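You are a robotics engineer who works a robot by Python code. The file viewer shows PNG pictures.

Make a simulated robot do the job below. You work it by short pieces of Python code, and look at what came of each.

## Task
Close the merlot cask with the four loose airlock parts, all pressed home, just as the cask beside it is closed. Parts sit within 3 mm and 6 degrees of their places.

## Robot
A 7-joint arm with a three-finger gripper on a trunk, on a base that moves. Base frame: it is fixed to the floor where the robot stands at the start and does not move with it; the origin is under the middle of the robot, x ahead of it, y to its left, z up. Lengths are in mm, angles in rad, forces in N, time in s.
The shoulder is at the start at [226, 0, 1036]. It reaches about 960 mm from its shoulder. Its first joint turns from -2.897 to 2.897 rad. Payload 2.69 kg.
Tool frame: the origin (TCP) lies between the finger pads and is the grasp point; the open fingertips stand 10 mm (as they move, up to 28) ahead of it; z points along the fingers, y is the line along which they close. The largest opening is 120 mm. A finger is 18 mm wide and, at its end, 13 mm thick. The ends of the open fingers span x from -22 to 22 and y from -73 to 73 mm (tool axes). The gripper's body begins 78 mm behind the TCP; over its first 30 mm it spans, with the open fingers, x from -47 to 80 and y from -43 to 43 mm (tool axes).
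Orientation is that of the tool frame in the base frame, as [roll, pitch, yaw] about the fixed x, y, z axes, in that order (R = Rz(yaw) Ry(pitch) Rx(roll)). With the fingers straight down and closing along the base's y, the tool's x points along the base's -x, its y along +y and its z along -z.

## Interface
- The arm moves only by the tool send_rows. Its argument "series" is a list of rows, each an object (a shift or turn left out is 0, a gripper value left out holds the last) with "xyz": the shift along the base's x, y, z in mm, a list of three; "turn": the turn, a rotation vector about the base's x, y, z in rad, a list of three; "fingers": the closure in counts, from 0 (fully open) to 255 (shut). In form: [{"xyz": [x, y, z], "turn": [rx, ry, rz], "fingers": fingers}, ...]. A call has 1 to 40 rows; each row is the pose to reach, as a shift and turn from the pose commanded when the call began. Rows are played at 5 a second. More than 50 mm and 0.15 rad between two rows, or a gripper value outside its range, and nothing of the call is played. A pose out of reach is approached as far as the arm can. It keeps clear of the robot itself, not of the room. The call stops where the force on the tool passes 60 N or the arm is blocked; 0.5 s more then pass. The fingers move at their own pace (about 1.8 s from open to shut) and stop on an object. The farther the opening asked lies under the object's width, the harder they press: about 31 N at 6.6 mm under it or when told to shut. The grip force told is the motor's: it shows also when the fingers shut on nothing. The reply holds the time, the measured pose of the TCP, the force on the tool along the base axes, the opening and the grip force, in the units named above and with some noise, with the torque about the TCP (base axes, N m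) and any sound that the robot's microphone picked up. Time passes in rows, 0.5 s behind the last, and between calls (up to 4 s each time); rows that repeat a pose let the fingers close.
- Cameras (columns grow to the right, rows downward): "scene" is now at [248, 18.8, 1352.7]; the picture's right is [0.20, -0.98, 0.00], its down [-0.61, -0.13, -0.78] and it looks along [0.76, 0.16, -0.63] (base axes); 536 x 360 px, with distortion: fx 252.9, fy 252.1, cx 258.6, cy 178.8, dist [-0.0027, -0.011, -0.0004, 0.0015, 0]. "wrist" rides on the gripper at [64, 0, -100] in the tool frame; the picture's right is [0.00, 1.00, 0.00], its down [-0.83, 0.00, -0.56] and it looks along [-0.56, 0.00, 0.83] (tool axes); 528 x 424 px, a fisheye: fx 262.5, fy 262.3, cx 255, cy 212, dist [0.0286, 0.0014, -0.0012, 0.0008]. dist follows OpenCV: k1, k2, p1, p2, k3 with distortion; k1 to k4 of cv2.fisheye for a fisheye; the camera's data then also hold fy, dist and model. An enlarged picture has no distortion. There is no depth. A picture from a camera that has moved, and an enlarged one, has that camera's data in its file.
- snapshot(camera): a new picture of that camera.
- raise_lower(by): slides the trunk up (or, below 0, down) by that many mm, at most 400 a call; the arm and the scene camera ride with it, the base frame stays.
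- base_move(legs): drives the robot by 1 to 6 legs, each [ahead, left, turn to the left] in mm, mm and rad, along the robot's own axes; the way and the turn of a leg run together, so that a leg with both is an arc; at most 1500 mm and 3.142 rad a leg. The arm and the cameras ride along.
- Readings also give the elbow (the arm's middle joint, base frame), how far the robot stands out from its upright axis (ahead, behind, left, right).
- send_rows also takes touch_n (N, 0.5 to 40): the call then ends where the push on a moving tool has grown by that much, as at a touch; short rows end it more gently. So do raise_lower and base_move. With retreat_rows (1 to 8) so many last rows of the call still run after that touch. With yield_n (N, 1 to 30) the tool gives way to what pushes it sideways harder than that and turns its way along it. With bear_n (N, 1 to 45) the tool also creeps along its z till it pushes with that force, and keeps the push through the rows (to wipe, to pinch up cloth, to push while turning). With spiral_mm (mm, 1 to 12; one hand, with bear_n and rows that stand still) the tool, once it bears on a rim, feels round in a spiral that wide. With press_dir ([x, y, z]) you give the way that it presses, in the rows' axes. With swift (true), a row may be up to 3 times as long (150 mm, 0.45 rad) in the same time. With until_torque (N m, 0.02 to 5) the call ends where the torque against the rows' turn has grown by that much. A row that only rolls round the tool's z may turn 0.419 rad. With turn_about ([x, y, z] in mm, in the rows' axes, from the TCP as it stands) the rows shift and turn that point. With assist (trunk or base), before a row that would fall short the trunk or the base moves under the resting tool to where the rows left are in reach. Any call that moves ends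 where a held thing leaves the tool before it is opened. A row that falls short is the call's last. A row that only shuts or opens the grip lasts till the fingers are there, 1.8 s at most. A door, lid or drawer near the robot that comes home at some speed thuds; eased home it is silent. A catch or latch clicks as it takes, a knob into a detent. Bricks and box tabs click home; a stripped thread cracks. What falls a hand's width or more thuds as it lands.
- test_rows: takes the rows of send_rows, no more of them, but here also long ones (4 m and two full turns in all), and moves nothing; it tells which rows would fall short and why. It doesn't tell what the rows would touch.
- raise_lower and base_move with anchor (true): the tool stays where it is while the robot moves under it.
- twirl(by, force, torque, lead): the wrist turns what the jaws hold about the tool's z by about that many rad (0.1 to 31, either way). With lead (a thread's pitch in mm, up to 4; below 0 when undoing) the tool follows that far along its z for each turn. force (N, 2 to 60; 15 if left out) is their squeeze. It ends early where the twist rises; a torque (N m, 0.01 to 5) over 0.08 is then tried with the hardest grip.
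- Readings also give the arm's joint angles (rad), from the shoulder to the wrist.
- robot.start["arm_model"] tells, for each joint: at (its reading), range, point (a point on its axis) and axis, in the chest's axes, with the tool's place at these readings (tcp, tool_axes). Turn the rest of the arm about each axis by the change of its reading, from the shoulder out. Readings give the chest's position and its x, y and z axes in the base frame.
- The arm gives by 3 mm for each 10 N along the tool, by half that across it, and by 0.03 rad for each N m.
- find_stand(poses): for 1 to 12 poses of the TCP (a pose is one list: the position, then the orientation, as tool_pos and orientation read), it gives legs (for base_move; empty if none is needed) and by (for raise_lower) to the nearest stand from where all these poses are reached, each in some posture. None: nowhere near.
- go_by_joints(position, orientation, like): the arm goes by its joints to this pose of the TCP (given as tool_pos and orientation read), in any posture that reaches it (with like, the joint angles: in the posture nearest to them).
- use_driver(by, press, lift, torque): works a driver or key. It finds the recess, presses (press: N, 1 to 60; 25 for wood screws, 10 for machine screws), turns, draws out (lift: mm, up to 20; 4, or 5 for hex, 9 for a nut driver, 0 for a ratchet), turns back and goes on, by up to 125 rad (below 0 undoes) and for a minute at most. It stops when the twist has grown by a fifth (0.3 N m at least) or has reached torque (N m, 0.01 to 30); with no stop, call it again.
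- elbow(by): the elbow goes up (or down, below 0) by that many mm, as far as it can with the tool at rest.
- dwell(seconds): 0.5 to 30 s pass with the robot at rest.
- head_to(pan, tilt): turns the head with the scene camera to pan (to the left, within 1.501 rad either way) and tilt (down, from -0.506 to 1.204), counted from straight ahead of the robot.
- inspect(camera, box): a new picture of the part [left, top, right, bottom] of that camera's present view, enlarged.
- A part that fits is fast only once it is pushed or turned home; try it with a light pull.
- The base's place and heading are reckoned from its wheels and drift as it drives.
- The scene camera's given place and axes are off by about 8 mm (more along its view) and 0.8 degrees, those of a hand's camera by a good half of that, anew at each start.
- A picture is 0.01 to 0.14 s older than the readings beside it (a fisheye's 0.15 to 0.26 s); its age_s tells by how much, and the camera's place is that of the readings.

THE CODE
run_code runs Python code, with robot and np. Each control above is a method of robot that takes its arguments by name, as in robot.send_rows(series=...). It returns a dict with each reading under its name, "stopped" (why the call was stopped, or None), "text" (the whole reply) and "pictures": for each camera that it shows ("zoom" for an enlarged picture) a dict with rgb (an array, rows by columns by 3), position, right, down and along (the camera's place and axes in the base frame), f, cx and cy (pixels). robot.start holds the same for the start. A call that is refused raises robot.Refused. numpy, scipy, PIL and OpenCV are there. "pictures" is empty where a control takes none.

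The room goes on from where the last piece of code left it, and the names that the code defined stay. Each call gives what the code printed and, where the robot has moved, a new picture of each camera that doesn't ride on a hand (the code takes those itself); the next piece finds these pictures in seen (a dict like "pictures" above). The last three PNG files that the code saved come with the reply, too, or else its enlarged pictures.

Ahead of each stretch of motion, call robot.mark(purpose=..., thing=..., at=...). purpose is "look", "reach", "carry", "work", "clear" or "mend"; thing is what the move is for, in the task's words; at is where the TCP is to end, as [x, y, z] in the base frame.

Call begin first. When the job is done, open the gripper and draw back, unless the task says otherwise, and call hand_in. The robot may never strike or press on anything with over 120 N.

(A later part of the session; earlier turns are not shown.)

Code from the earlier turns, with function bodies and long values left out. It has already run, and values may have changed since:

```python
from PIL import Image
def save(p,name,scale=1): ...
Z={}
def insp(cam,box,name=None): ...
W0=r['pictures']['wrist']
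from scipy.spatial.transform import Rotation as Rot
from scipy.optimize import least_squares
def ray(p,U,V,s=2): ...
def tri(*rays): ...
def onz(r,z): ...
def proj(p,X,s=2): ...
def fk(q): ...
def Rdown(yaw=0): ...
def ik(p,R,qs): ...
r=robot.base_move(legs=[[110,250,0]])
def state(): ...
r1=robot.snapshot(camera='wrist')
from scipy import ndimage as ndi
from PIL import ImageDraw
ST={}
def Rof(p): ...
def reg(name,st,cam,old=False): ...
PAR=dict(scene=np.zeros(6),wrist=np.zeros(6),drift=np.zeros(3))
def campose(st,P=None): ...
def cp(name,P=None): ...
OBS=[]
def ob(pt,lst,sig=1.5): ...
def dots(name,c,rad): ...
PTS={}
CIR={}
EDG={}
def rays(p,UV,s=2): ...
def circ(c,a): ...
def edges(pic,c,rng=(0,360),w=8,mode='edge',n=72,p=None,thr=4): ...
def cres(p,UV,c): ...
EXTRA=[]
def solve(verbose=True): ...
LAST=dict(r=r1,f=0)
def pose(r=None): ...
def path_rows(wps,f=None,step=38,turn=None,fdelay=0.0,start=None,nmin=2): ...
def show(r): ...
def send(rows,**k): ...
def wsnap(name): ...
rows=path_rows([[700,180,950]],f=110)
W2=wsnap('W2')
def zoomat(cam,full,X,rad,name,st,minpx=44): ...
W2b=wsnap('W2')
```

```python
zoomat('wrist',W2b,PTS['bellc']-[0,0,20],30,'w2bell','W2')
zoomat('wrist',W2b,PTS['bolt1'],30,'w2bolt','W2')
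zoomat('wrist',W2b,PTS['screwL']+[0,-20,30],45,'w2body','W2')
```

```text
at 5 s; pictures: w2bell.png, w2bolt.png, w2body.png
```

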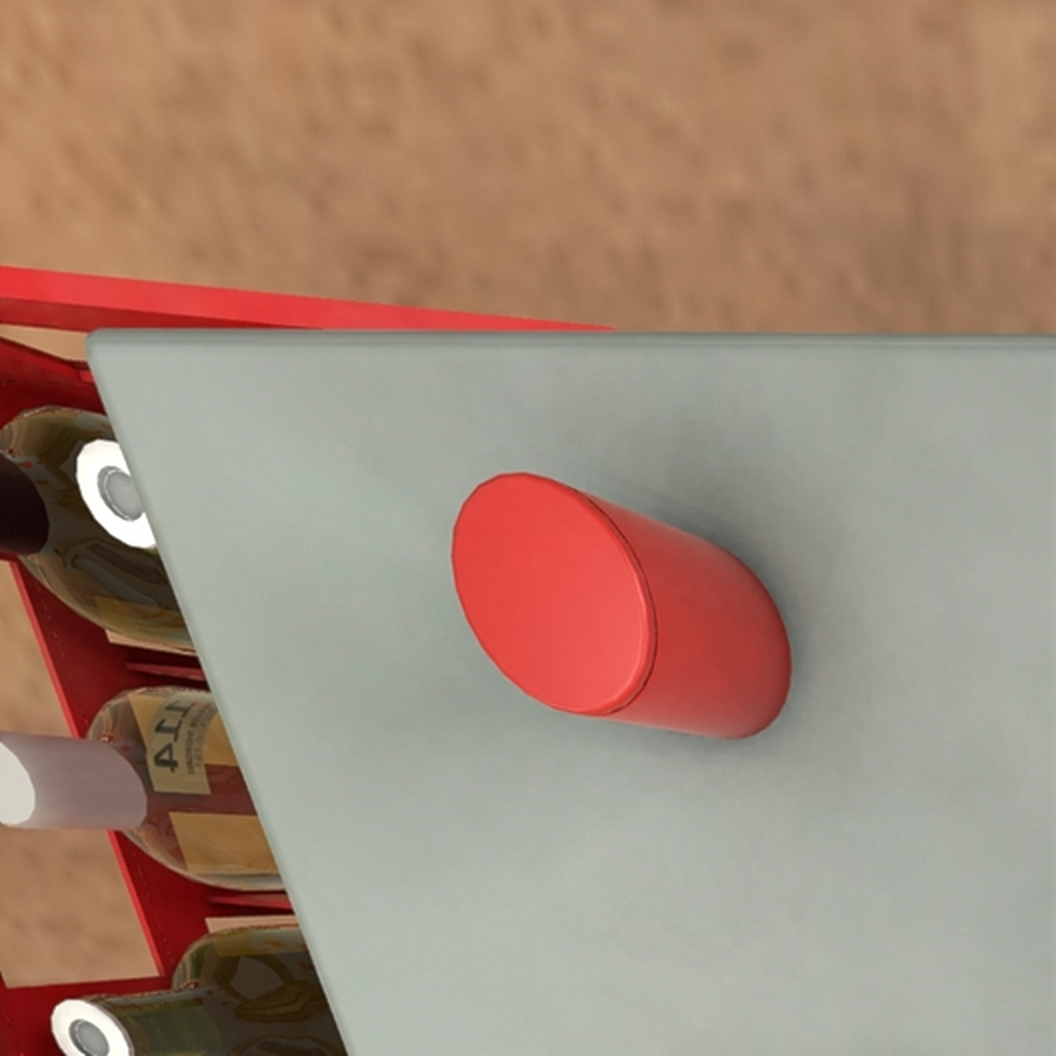

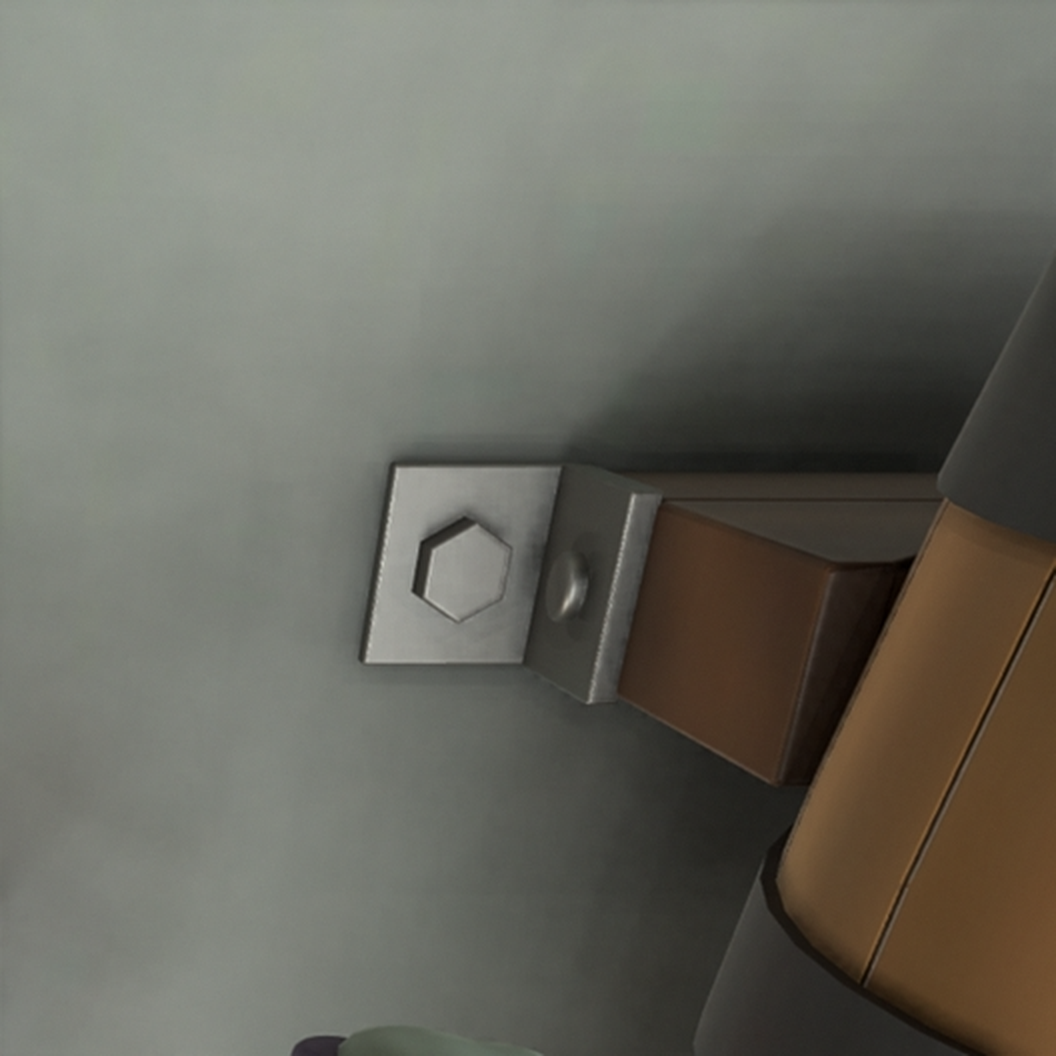

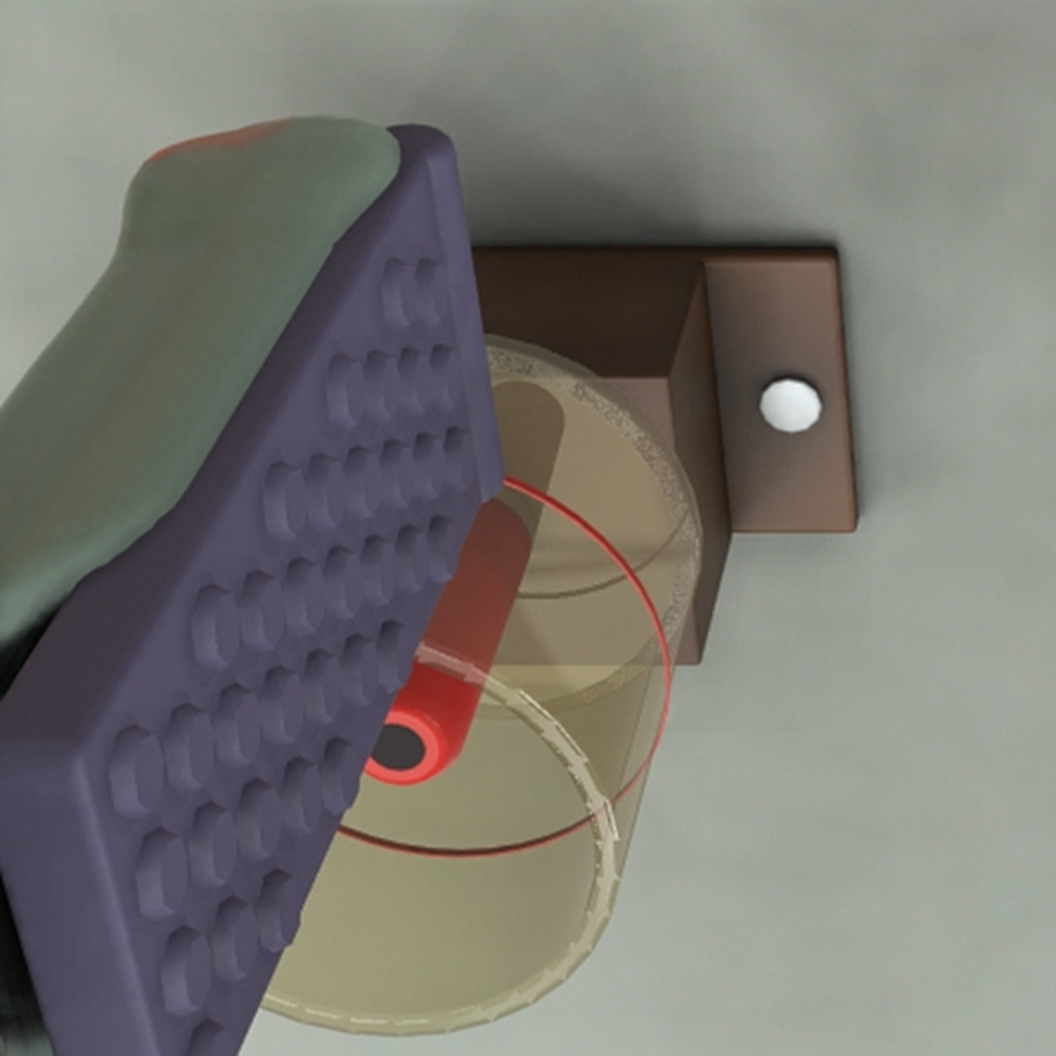

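```python
ob('tube',[('w2body',397,747)]); ob('screwL',[('w2body',791,405)]); ob('bolt1',[('w2bolt',468,574)])
ob('bungc',[('w2bung',504,541)],2.5); ob('bellc',[('w2bell',550,593)],3); ob('holec',[('w2hole',554,459)],5)
def addlid(n,c,rad,k=15):
    g=Z[n]['rgb'].astype(float)[:,:,0]; bg=ndi.median_filter(g,k); d=np.clip(bg-g,0,None)
    yy,xx=np.mgrid[:g.shape[0],:g.shape[1]]; m=(d>45)&(np.hypot(xx-c[0]/2,yy-c[1]/2)<rad/2)
    lab,nl=ndi.label(m); out=[]
    for i in range(1,nl+1):
        w=d*ndi.binary_dilation(lab==i,iterations=2); out.append(((w*xx).sum()/w.sum(),(w*yy).sum()/w.sum()))
    d=(np.array(out)+0.5)*2-0.5
    for i in range(0,12,2):
        q=proj(cp(n),PTS[f'ld{i}'])[0]; j=np.argmin(np.linalg.norm(d-q,axis=1)); print(i,(d[j]-q).round(0),end=' ')
        OBS.append((f'ld{i}',n,d[j,0],d[j,1],1.0))
addlid('w2lid',(605,570),170,25)
solve()
```

```text
0 [ 9. -4.] 2 [ 9. -4.] 4 [ 9. -4.] 6 [10. -4.] 8 [10. -4.] 10 [10. -4.]   pt holec wh0 [ 0.16 -2.95]

cost 5.168063970948338
scene [ 2.37 -1.12 -8.29 -5.56  0.82  2.18] +- [2.9 3.  3.7 3.4 3.4 3.8]
wrist [ 0.97 -0.17  1.99 -0.82  3.59 -0.56] +- [2.6 2.6 3.6 3.1 2.4 3.7]
drift [ 1.17 -1.02 -0.09] +- [1.3 1.7 1.7]
ld0 [727.95  37.83 731.17] +- [3.5 2.8 3.7]
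bolt2 [852.47 288.97 726.36] +- [3.6 3.  4.1]
tube [818.65  96.17 797.09] +- [3.4 2.9 3.6]
screwL [818.86 129.47 723.43] +- [3.5 2.9 3.8]
holec [764.09 388.2  956.82] +- [3.3 2.9 3.4]
screwR [819.13  62.95 723.65] +- [3.5 2.9 3.8]
bolt1 [682.8  288.16 725.97] +- [3.3 2.9 3.8]
bellc [604.39  41.72 767.66] +- [3.4 2.8 3.6]
bungc [735.33 202.09 752.01] +- [3.4 2.8 3.7]
at 5 s; pictures: none, as the robot has not moved
```

```python
insp('wrist',[125,155,235,265],'f2L'); reg('f2L','W2','wrist')
insp('wrist',[285,135,435,285],'f2R'); reg('f2R','W2','wrist')
```

```text
at 5 s; pictures: f2L.png, f2R.png
```

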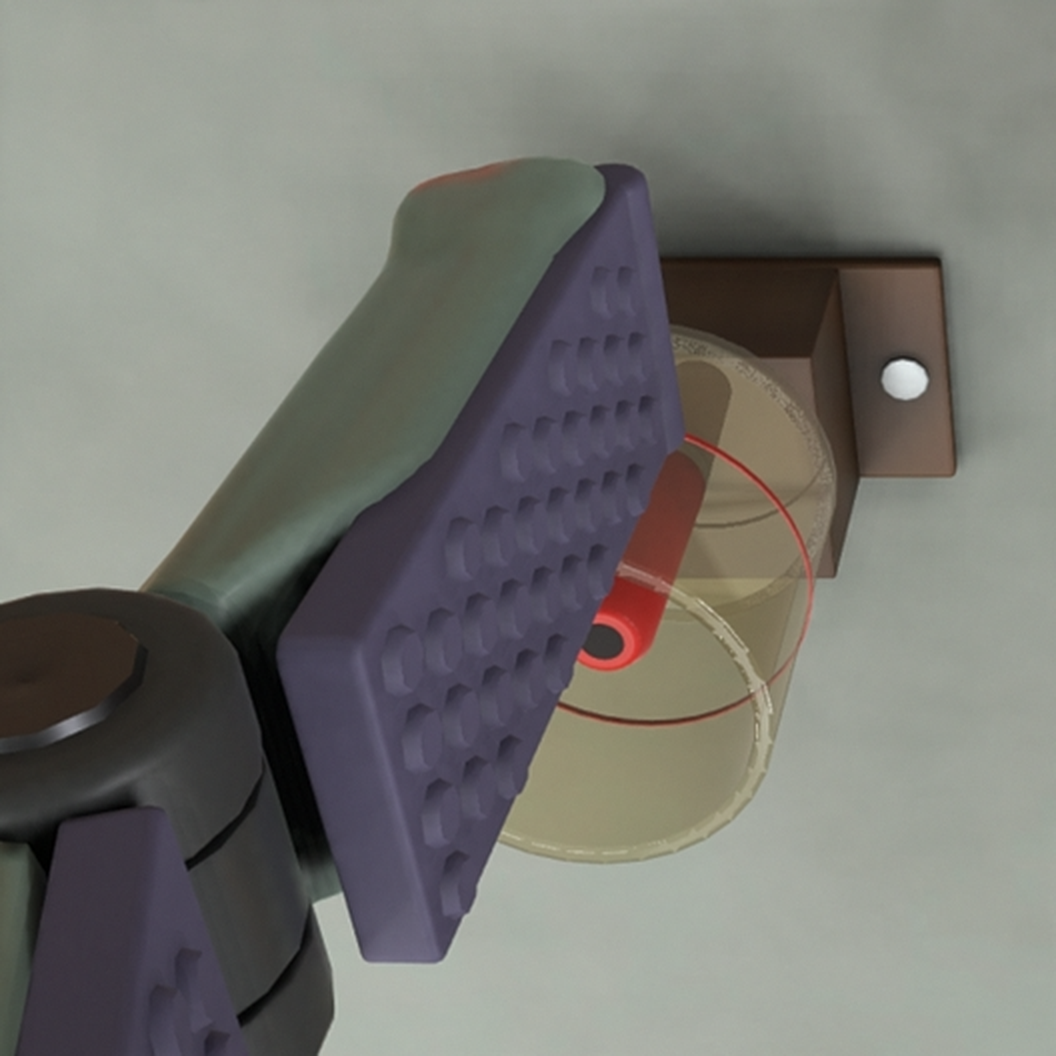

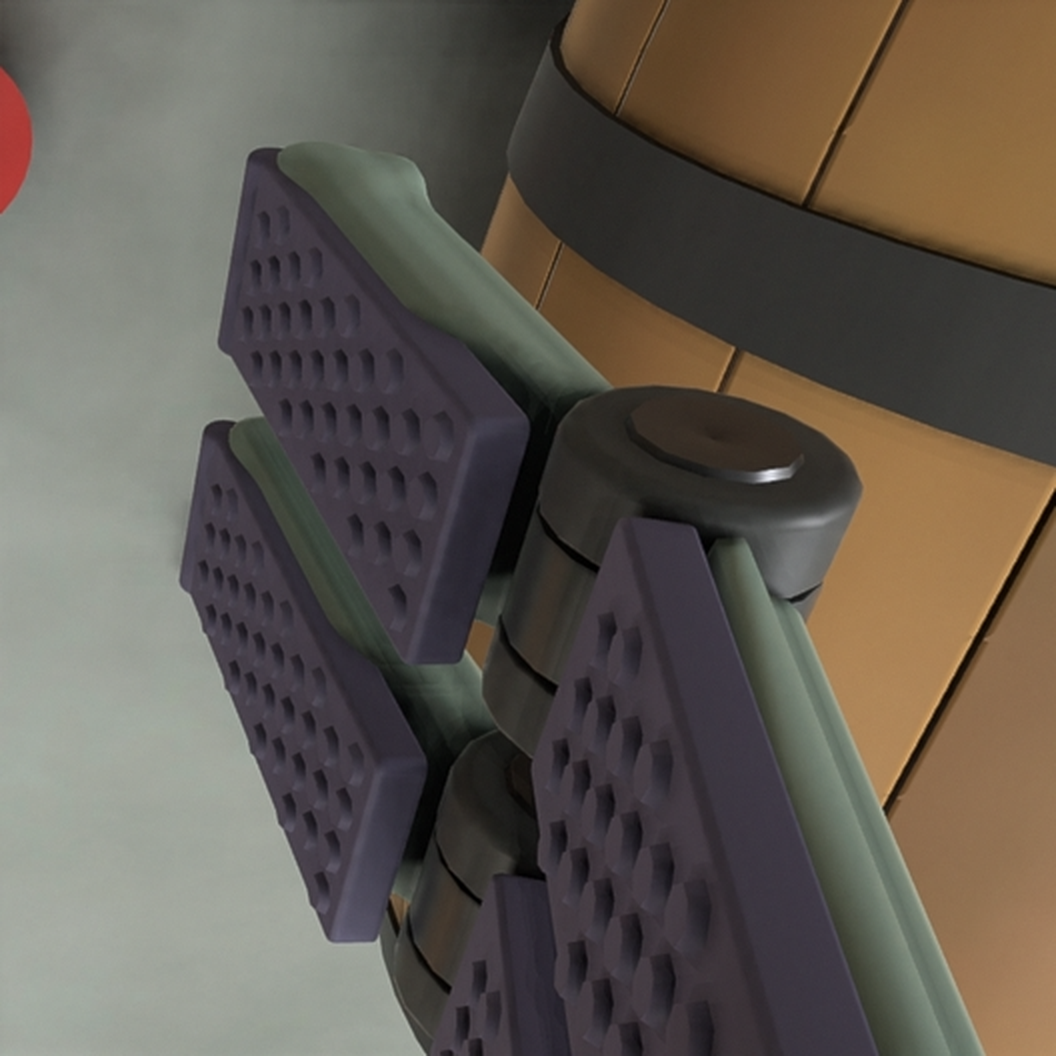

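```python
CT=np.array([64,0,-100.]); ang=np.arctan2(0.5575,0.8302)
# nominal camera axes in the tool frame from readings
Rt=Rot.from_euler('xyz',robot.start['orientation']).as_matrix(); print(Rt.T@ST['W0']['R'], Rt.T@(ST['W0']['pos']-robot.start['tool_pos']))
ang=np.arctan2(0.5574,0.8302)
RC=np.array([[0,1,0],[-np.cos(ang),0,-np.sin(ang)],[-np.sin(ang),0,np.cos(ang)]]).T
def toolcam(name,m=None):
    m=PAR['wrist'] if m is None else m
    p=dict(Z[name]); R=RC@Rot.from_rotvec(m[3:]/1000).as_matrix(); p.update(position=CT+RC@m[:3],right=R[:,0],down=R[:,1],along=R[:,2]); return p
FO=[('f2L',643,168,9,-1,'t2'),('f2L',686,446,-9,-1,'t2'),('f2L',362,640,9,-1,'b2'),('f2L',443,961,-9,-1,'b2'),
('f2R',250,152,22,1,'t2'),('f2R',218,350,4,1,'t2'),('f2R',462,424,22,1,'b2'),('f2R',408,662,4,1,'b2'),
('f2R',205,424,-4,1,'t2'),('f2R',179,586,-22,1,'t2'),('f2R',380,768,-4,1,'b2'),('f2R',330,941,-22,1,'b2'),
('wl0',748,462,22,1,'t0'),('wl0',651,785,4,1,'t0'),('wl0',606,898,-4,1,'t0'),('wb0',509,390,-22,1,'t0'),('W0',258,369,9,-1,'t0'),('W0',277,432,-9,-1,'t0')]
Z['W0']=W0
def ff(x):
    m=x[:6]; zt2,zb2,dy,wf,sx,dyb=x[6:]; r=[]
    for pic,U,V,xx,sy,k in FO:
        cxx={9:0,-9:0,22:sx,4:sx,-4:-sx,-22:-sx}[xx]; sg=1 if xx in(9,22,-4) else -1
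        X=[cxx+sg*wf/2,sy*((60 if k=='t0' else 34)+(dyb if k=='b2' else dy)),dict(t0=10,t2=zt2,b2=zb2)[k]]
        p=toolcam(pic,m); d=np.linalg.norm(X-p['position'])
        r+=list((proj(p,X)[0]-[U,V])/(2*p['f'])*d/0.3)
    return np.r_[r,(m[3:]-PAR['wrist'][3:])/3,m[:3]/4,dy/1,dyb/1,(wf-18)/0.7,(sx-13)/0.5]
s=least_squares(ff,np.r_[PAR['wrist'],22,-15,0,18,13,0]); print(s.x,s.cost); print(s.fun); print(np.sqrt(np.diag(np.linalg.inv(s.jac.T@s.jac))))
print('cam in tool',CT+RC@s.x[:3],'BA',CT+RC@PAR['wrist'][:3])
```

```text
[[ 0.01 -0.83 -0.56]
 [ 1.    0.    0.  ]
 [ 0.   -0.56  0.83]] [ 64.1   -0.41 -99.34]
[ -1.11  -2.65   6.27   0.39   4.8   -0.52  25.09 -19.96  -0.16  17.99
  12.9    1.69] 18.883036686861274
[-0.37  0.5  -0.67 -0.85 -0.72 -0.07 -0.09  0.66 -0.21 -0.1  -0.41 -0.1
  2.02 -0.91 -1.29  1.34 -0.31  0.79 -0.43  0.02 -0.8  -1.94 -1.25  0.71
  1.34  0.5  -0.04 -0.65  1.01  1.11 -0.09 -1.77  2.16  0.66  0.25  0.16
  0.4   0.4   0.01 -0.28 -0.66  1.57 -0.16  1.69 -0.01 -0.2 ]
[0.31 0.36 0.75 2.8  2.3  1.33 0.39 0.3  0.32 0.19 0.12 0.27]
cam in tool [ 62.7   -1.11 -93.32] BA [ 63.03   0.97 -98.25]
at 5 s; pictures: none, as the robot has not moved
```

```python
EXTRA.clear()
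EXTRA.append(lambda P,X,C: (CT+RC@P['wrist'][:3]-[62.9,-1.1,-94.5])/[0.7,0.4,1.3])
solve(False)
lc=np.mean([PTS[f'ld{i}'] for i in range(0,12,2)],0); print('lid',lc)
def rad_from(pic,c,U,V): return np.linalg.norm((onz(ray(cp(pic),U,V),c[2])-c)[:2])
b=PTS['bungc'];h=PTS['holec'];be=PTS['bellc']
CIR['bungT']=np.r_[b,rad_from('w2bung',b,707,520)]
CIR['bungH']=np.r_[b,rad_from('w2bung',b,571,540)]
CIR['holeI']=np.r_[h,rad_from('hole1',h,688,320)]
CIR['holeO']=np.r_[h,rad_from('hole1',h,761,325)]
CIR['bellT']=np.r_[be,rad_from('wl1',be,498,377)]
CIR['lidT']=np.r_[lc-[0,0,1],rad_from('wl1',lc,454,893)]
print(CIR)
SPEC={}
def spec(c,pics,rng=(0,360),mode='edge'):
    for p in pics: SPEC[c,p]=(rng,mode)
spec('bungT',['bung0','wg1','parts1','bung1','w2bung']); spec('bungH',['bung0','wg1','parts1','bung1','w2bung'])
spec('holeI',['hole0','wh0','hole1','w2hole']); spec('holeO',['hole0','wh0','hole1','w2hole'])
spec('bellT',['loose0','wl0','wl1','loose1','w2bell'],(100,260)); spec('lidT',['loose0','wl0','wl1','loose1','w2lid'],(100,260))
def reedge(w=8,only=None):
    for (c,p),(rng,mode) in SPEC.items():
        if only and c not in only and p not in only: continue
        e=edges(p,CIR[c],rng,w,mode,n=40)
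        if len(e)>4: EDG[c,p]=e
reedge(12); solve(False); reedge(6)
OBS[:]=[o for o in OBS if o[0] not in('bungc','holec','bellc')]
for k in ('bungc','holec','bellc'): PTS.pop(k)
solve()
```

```text
lid [710.91  36.53 727.69]
{'bungT': array([735.51, 200.16, 748.6 ,  21.41]), 'bungH': array([735.51, 200.16, 748.6 ,   7.08]), 'holeI': array([764.45, 386.37, 953.54,  19.69]), 'holeO': array([764.45, 386.37, 953.54,  29.16]), 'bellT': array([604.45,  39.76, 764.31,  12.79]), 'lidT': array([710.91,  36.53, 726.69,  28.65])}
  cir bungT bung0 40 med 0.17;  cir bungT wg1 40 med 0.21;  cir bungT parts1 39 med 0.24;  cir bungT bung1 40 med 0.16;  cir bungT w2bung 40 med 0.19;  cir bungH bung0 39 med 0.44;  cir bungH wg1 37 med 0.23;  cir bungH parts1 39 med 0.22;  cir bungH bung1 39 med 0.29;  cir bungH w2bung 34 med 0.63;  cir holeI hole0 40 med 0.3;  cir holeI wh0 40 med 0.17;  cir holeI hole1 40 med 0.43;  cir holeI w2hole 39 med 0.82;  cir holeO hole0 39 med 0.42;  cir holeO wh0 40 med 0.24;  cir holeO hole1 38 med 0.69;  cir holeO w2hole 40 med 0.48;  cir bellT loose0 40 med 0.13;  cir bellT wl0 40 med 0.12;  cir bellT wl1 40 med 0.18;  cir bellT loose1 40 med 0.16;  cir bellT w2bell 40 med 0.29;  cir lidT loose0 40 med 0.19;  cir lidT wl0 40 med 0.17;  cir lidT wl1 40 med 0.22;  cir lidT loose1 40 med 0.17;  cir lidT w2lid 40 med 0.23;
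cost 58.65169517089437
scene [  5.36  -2.28  -6.79 -12.41  -0.02   5.77] +- [1.1 1.3 1.3 1.5 2.7 2.5]
wrist [-1.05 -1.93  4.84  3.68  3.06  0.26] +- [0.4 0.9 1.1 1.4 1.9 2.9]
drift [ 1.16 -0.97 -0.26] +- [1.1 1.2 1.1]
ld0 [726.22  35.53 726.82] +- [1.1 0.8 1.7]
bolt2 [851.29 286.91 721.09] +- [1.6 1.3 2.3]
tube [817.45  93.8  792.29] +- [1.1 0.9 1.6]
screwL [817.37 127.15 718.48] +- [1.2 0.9 1.8]
screwR [817.44  60.58 718.81] +- [1.3 1.  1.8]
bolt1 [681.39 286.31 721.52] +- [1.1 0.9 1.9]
bungT [733.99 199.98 747.67  21.37] +- [1.  0.8 1.6 0.1]
bungH [734.1  199.97 747.82   6.94] +- [1.  0.8 1.6 0. ]
holeI [765.56 386.46 952.35  19.85] +- [1.2 1.1 1.4 0.1]
holeO [765.52 386.61 952.32  29.08] +- [1.2 1.1 1.4 0.1]
bellT [603.07  39.36 763.43  13.04] +- [1.  0.7 1.6 0.1]
lidT [709.12  36.25 726.13  29.1 ] +- [1.1 0.8 1.7 0.1]
at 5 s; pictures: none, as the robot has not moved
```

```python
def fitcoax(cx,obs,z0,r0,fixr=None,w=(14,8,5),mode='edge',free=False):
    c=np.array([cx[0],cx[1],z0,r0],float)
    for ww in w:
        E={pic:edges(pic,c,rng,ww,mode,n=40) for pic,rng in obs}
        def mk(x): return np.r_[x[2:4] if free else cx[:2],x[0],fixr or x[1]]
        def f(x): return np.concatenate([cres(cp(p),e,mk(x)) for p,e in E.items() if len(e)]+[(x-x0)*0.01])
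        x0=np.array([c[2],c[3],c[0],c[1]]); s=least_squares(f,x0,loss='soft_l1',f_scale=0.8); c=mk(s.x)
    return c,np.median(np.abs(s.fun)).round(2),[len(e) for e in E.values()]
def overlay(pic,cs,name,pts=()):
    im=Image.fromarray(Z[pic]['rgb']); im=im.resize((im.width*2,im.height*2),Image.LANCZOS); d=ImageDraw.Draw(im)
    p=cp(pic) if isinstance(pic,str) else pic
    for c in cs:
        for u,v in proj(p,circ(c,np.linspace(0,2*np.pi,90))): d.ellipse([u-1,v-1,u+1,v+1],fill=(0,255,255))
    for X in pts:
        u,v=proj(p,X)[0]; d.ellipse([u-3,v-3,u+3,v+3],outline=(0,255,0))
    im.save(name)
bb=fitcoax(CIR['bungT'],[(p,(-45,45)) for p in['bung0','wg1','parts1','bung1','w2bung']],714,17.5); print('bung bottom',bb)
print('bell bottom',fitcoax(CIR['bellT'],[(p,(-70,70)) for p in['loose0','wl0','wl1','loose1','w2bell']],714,13))
print('lid bottom',fitcoax(CIR['lidT'],[(p,(-60,60)) for p in['loose0','wl0','loose1','w2lid']],714,29))
t=PTS['tube']
print('line',tri(ray(cp('body0'),554,333),ray(cp('wb1'),538,587),ray(cp('parts1'),707,234)))
print('rim',tri(ray(cp('body0'),557,228),ray(cp('wb1'),545,727),ray(cp('parts1'),736,158)))
print('tube foot',tri(ray(cp('body0'),552,418),ray(cp('wb1'),532,487),ray(cp('parts1'),681,290)))
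print('stand top corner',tri(ray(cp('body0'),429,474),ray(cp('wb1'),712,351),ray(cp('parts1'),586,351),ray(cp('w2body'),669,376)))
print('ref lid',tri(ray(cp('ref0'),415,149),ray(cp('ref1'),473,166)))
print('ref collar',tri(ray(cp('ref0'),594,500),ray(cp('ref1'),594,492)))
print('ref line',tri(ray(cp('ref0'),492,303),ray(cp('ref1'),528,313)))
```

```text
bung bottom (array([733.99, 199.98, 713.49,  17.36]), np.float64(0.18), [40, 40, 40, 40, 39])
bell bottom (array([603.07,  39.36, 713.88,  13.06]), np.float64(0.21), [40, 40, 40, 40, 40])
lid bottom (array([709.12,  36.25, 713.79,  29.21]), np.float64(0.16), [40, 40, 40, 40])
line (array([816.07,  93.55, 777.56]), [0.25703287658413, 0.2956371419366713, 0.13450826512880354])
rim (array([816.91,  93.67, 807.87]), [0.31102567035839895, 0.404489714609953, 0.6139592974862645])
tube foot (array([818.01,  93.54, 749.72]), [0.5000640705465188, 0.37219735347825444, 0.6706390790044173])
stand top corner (array([797.55, 117.57, 747.32]), [0.3630512160113107, 0.1312820426616468, 0.23994459325654577, 0.2621502505078817])
ref lid (array([ 763.94,  638.16, 1034.39]), [0.14514972998700107, 0.14514972998702894])
ref collar (array([763.31, 638.58, 952.47]), [0.060971060604051434, 0.06097106060387955])
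ref line (array([ 761.39,  636.05, 1001.34]), [0.02461659642592555, 0.024616596426123388])
at 5 s; pictures: none, as the robot has not moved
```

```python
bc=np.array([817.3,93.7])
line=fitcoax(bc,[(p,(0,360)) for p in['body0','wb1','parts1']],778,25,mode='red',free=True); print('line',line)
rim=fitcoax(line[0],[(p,(110,250)) for p in['body0','wb1','parts1','w2body']],808,25.5,w=(10,6,4)); print('rim',rim)
bot=fitcoax(line[0],[(p,(-50,50)) for p in['body0','wb1','parts1']],747.5,25,fixr=rim[0][3],w=(8,6,4)); print('bottom',bot)
overlay('wb1',[line[0],rim[0],bot[0]],'o1.png')
rc=np.array([763.6,638.4])
col=fitcoax(rc,[(p,(-100,100)) for p in['ref0','ref1']],952.3,29.08,fixr=29.08,free=True); print('ref collar',col)
rl=fitcoax(rc,[(p,(100,260)) for p in['ref0','ref1']],1033,29.1,fixr=29.1); print('ref lid top',rl)
rlb=fitcoax(rc,[(p,(-70,70)) for p in['ref0','ref1']],1021,29.2,fixr=29.2); print('ref lid bottom',rlb)
rb=fitcoax(rc,[(p,(-70,70)) for p in['ref0','ref1']],970,25,fixr=rim[0][3]); print('ref body bottom',rb)
rbe=fitcoax(rc,[(p,(-70,70)) for p in['ref0','ref1']],975,13,fixr=13.05); print('ref bell bottom',rbe)
overlay('ref1',[col[0],rl[0],rlb[0],rb[0],rbe[0],np.r_[rc,rb[0][2]+line[0][2]-bot[0][2],line[0][3]]],'o2.png')
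```

```text
line (array([817.62,  93.8 , 776.67,  26.38]), np.float64(0.21), [36, 40, 38])
rim (array([817.62,  93.8 , 808.41,  26.12]), np.float64(0.26), [40, 19, 39, 29])
bottom (array([817.62,  93.8 , 750.75,  26.12]), np.float64(0.54), [39, 40, 25])
ref collar (array([763.8 , 638.49, 952.88,  29.08]), np.float64(1.28), [39, 39])
ref lid top (array([ 763.6 ,  638.4 , 1034.44,   29.1 ]), np.float64(0.62), [40, 40])
ref lid bottom (array([ 763.6 ,  638.4 , 1021.81,   29.2 ]), np.float64(0.73), [39, 40])
ref body bottom (array([763.6 , 638.4 , 971.34,  26.12]), np.float64(0.81), [38, 36])
ref bell bottom (array([763.6 , 638.4 , 974.53,  13.05]), np.float64(0.87), [35, 40])
at 5 s; pictures: o1.png, o2.png
```

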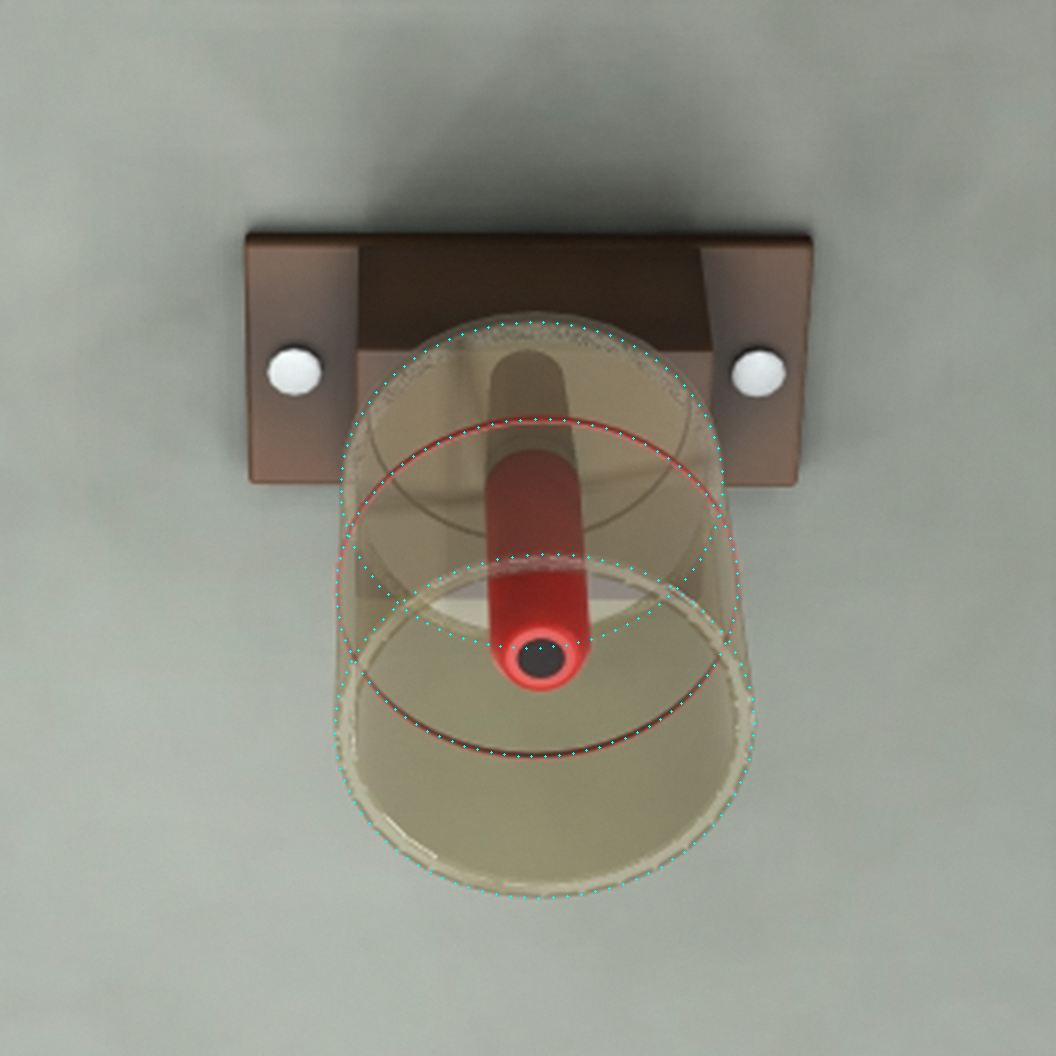

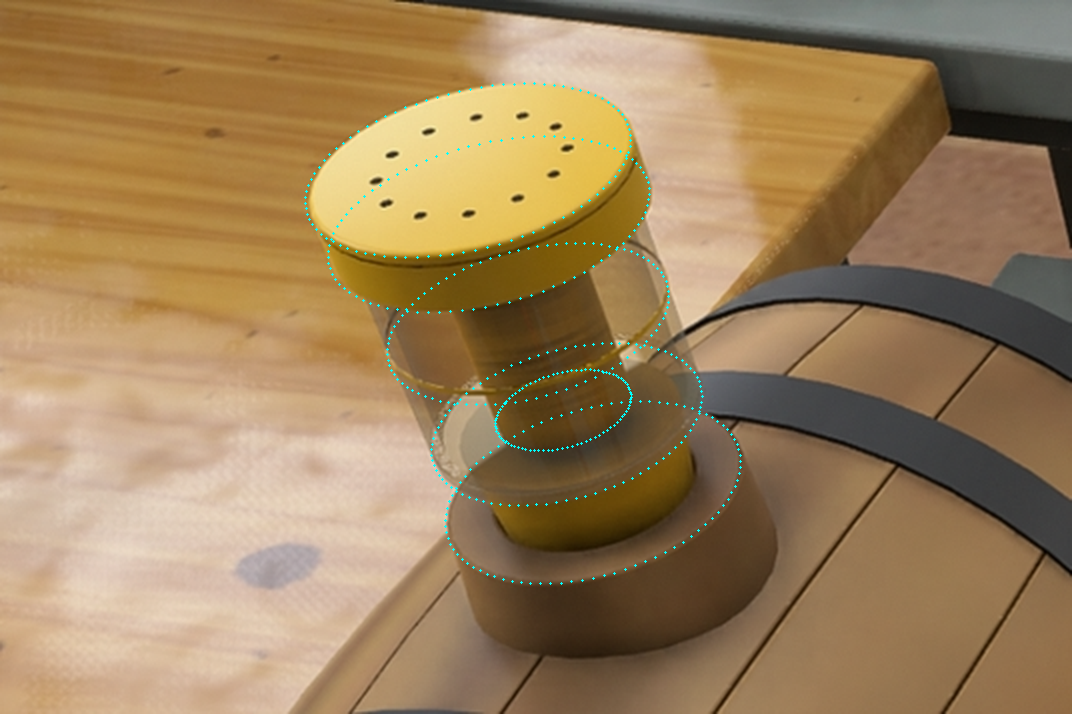

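```python
def campos_tcp(name):
    # TCP from the picture's nominal camera pose
    p=Z[name]; R=Rof(p)@RC.T; return np.array(p['position'])-R@CT,R
print(campos_tcp('W2')[0],LAST['r']['tool_pos'])
rows=path_rows([[732,199,850],[734,200,792]],f=125,start=campos_tcp('W2')[0])
send(rows)
```

```text
[696.73 179.08 950.16] [697.6, 179.1, 950.6]
t 6.5 pos [738.1, 201.0, 791.9] ori [3.14, -0.002, 3.14] F [0.2, -0.4, 0.2] T [-0.02, 0.0, 0.01] w 60.9 0.1 stop None
    joint angles: [1.204, 1.714, -1.679, 2.159, -1.51, 1.403, -2.196] | elbow: [501.7, -64.1, 1084.8] | joints allow a turn about the tool's z of: [5.236, -0.698] | chest position: [240.3, 252.1, 1037.8]
at 6 s; pictures: scene
```

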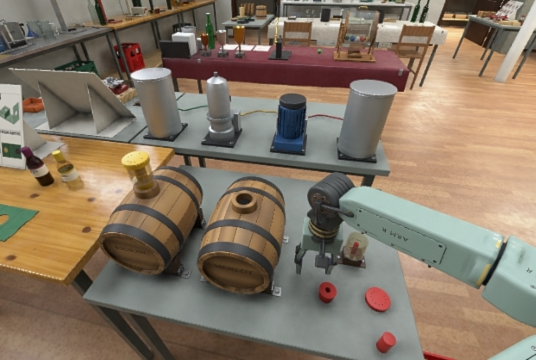

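```python
W3=wsnap('W3'); print(campos_tcp('W3'))
zoomat('wrist',W3,CIR['bungT'][:3],32,'w3bung','W3')
zoomat('wrist',W3,PTS['bolt1'],22,'w3bolt','W3')
print(proj(cp('w3bung'),CIR['bungT'][:3]),proj(cp('w3bolt'),PTS['bolt1']))
```

```text
(array([736.85, 199.33, 792.18]), array([[-1., -0., -0.],
       [-0.,  1., -0.],
       [ 0., -0., -1.]]))
[[536.48 572.16]] [[467.   624.68]]
at 7 s; pictures: W3.png, w3bung.png, w3bolt.png
```

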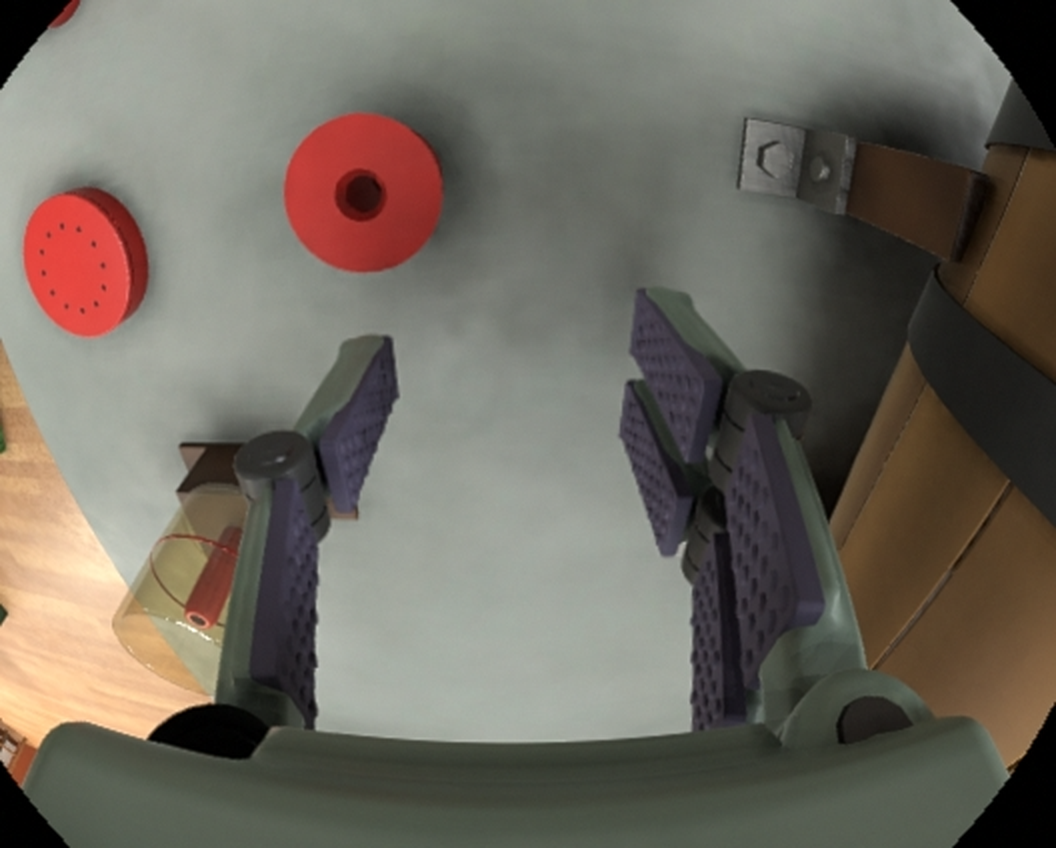

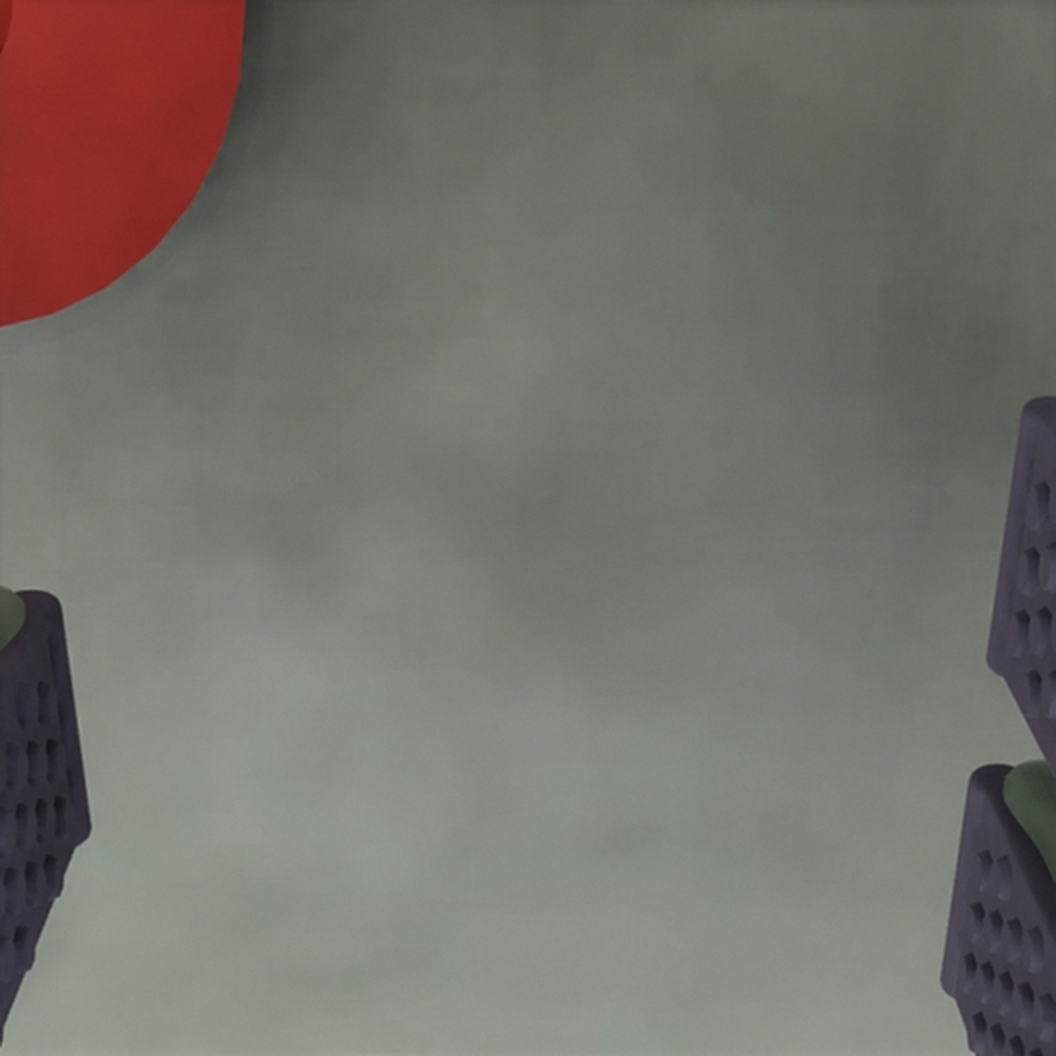

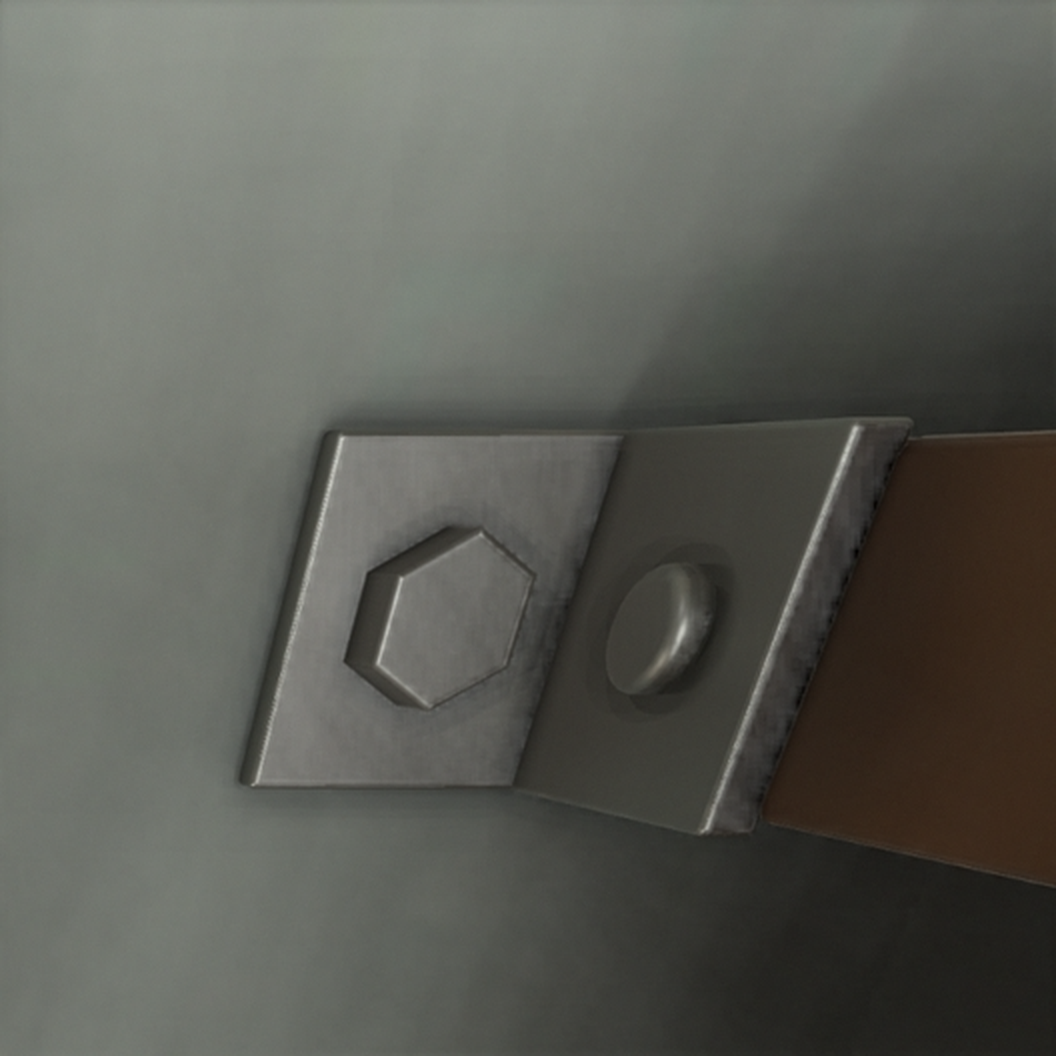

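```python
c=onz(ray(cp('w3bung')|{k:W3[k] for k in ('f','fy','cx','cy','dist','model')},361,194),747.7); print(c)
zoomat('wrist',W3,c,26,'w3bung','W3')
zoomat('wrist',W3,CIR['lidT'][:3],32,'w3lid','W3')
S3=robot.snapshot(camera='scene')['pictures']['scene']
insp('scene',[295,255,425,360],'s3parts'); reg('s3parts','S3','scene')
overlay('s3parts',[np.r_[c,21.37],CIR['lidT'],CIR['bellT'],CIR['bungT']],'o1.png')
overlay('w3lid',[CIR['lidT']],'o2.png'); overlay('w3bung',[np.r_[c,21.37]],'o3.png')
```

```text
[693.7  158.96 747.7 ]
at 7 s; pictures: o1.png, o2.png, o3.png
```

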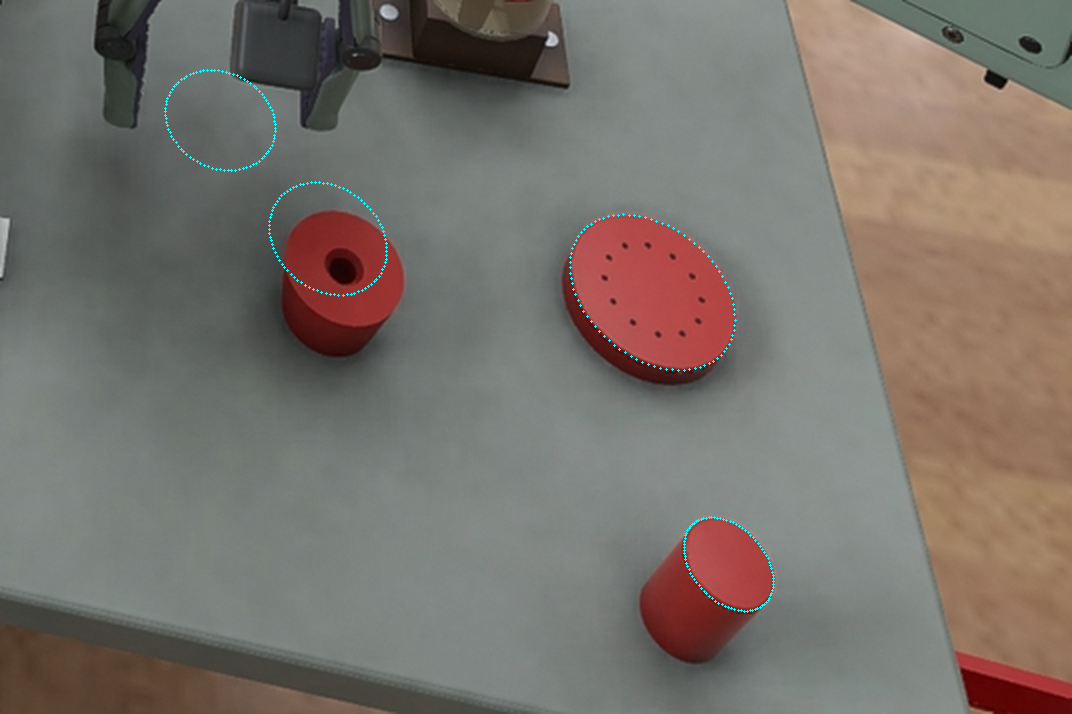

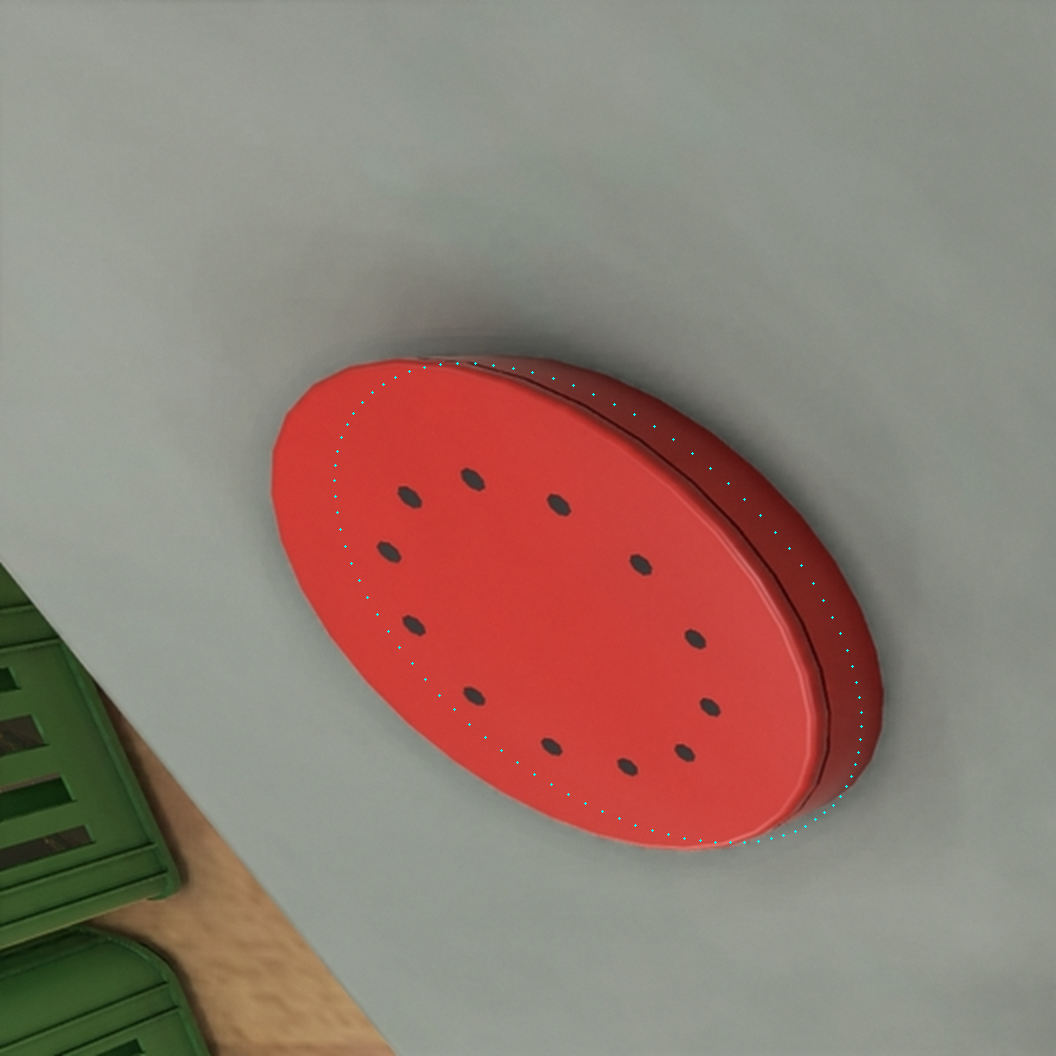

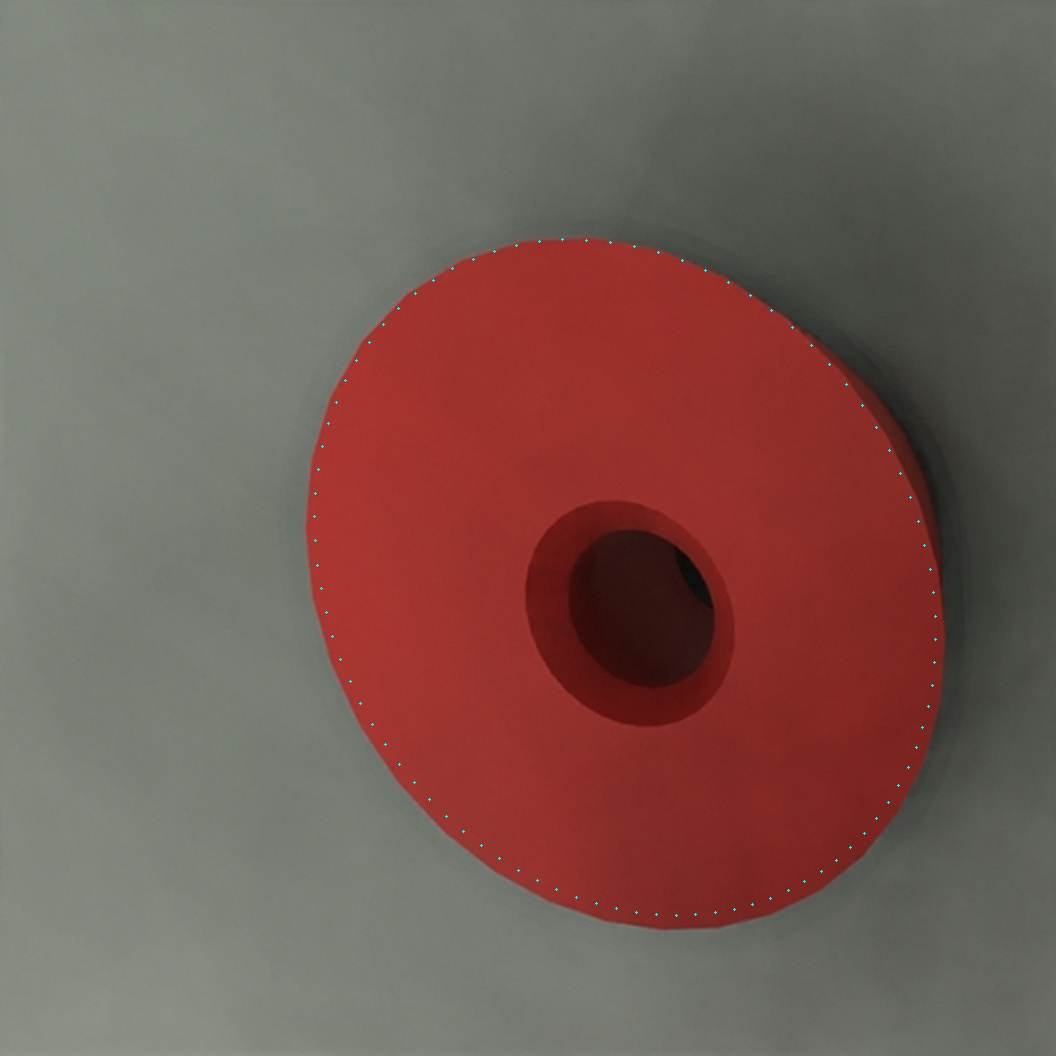

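```python
print(W3['age_s'],Z['w3bung']['age_s'],Z['s3parts']['age_s'])
r=robot.dwell(seconds=1); LAST['r']=r; show(r)
W4=wsnap('W4'); print(campos_tcp('W4')[0])
insp('scene',[295,255,425,360],'s4parts'); reg('s4parts','S4','scene')
overlay('s4parts',[np.r_[c,21.37],CIR['lidT'],CIR['bellT']],'o1.png')
print(onz(ray(cp('s3parts'),344,266),747.7))
```

```text
0.228 0.228 0.046
t 7.7 pos [738.2, 200.9, 792.2] ori [3.14, -0.002, 3.14] F [-0.4, 0.1, -0.7] T [0.01, -0.01, 0.0] w 60.9 0.1 stop None
    mean force: [0.06, -0.01, 0.03] | joint angles: [1.206, 1.714, -1.679, 2.159, -1.51, 1.403, -2.197] | elbow: [501.7, -64.1, 1084.8] | chest position: [240.3, 252.2, 1037.8]
[736.75 199.23 792.38]
[683.91 153.21 747.7 ]
at 8 s; pictures: scene, W4.png, s4parts.png, o1.png
```

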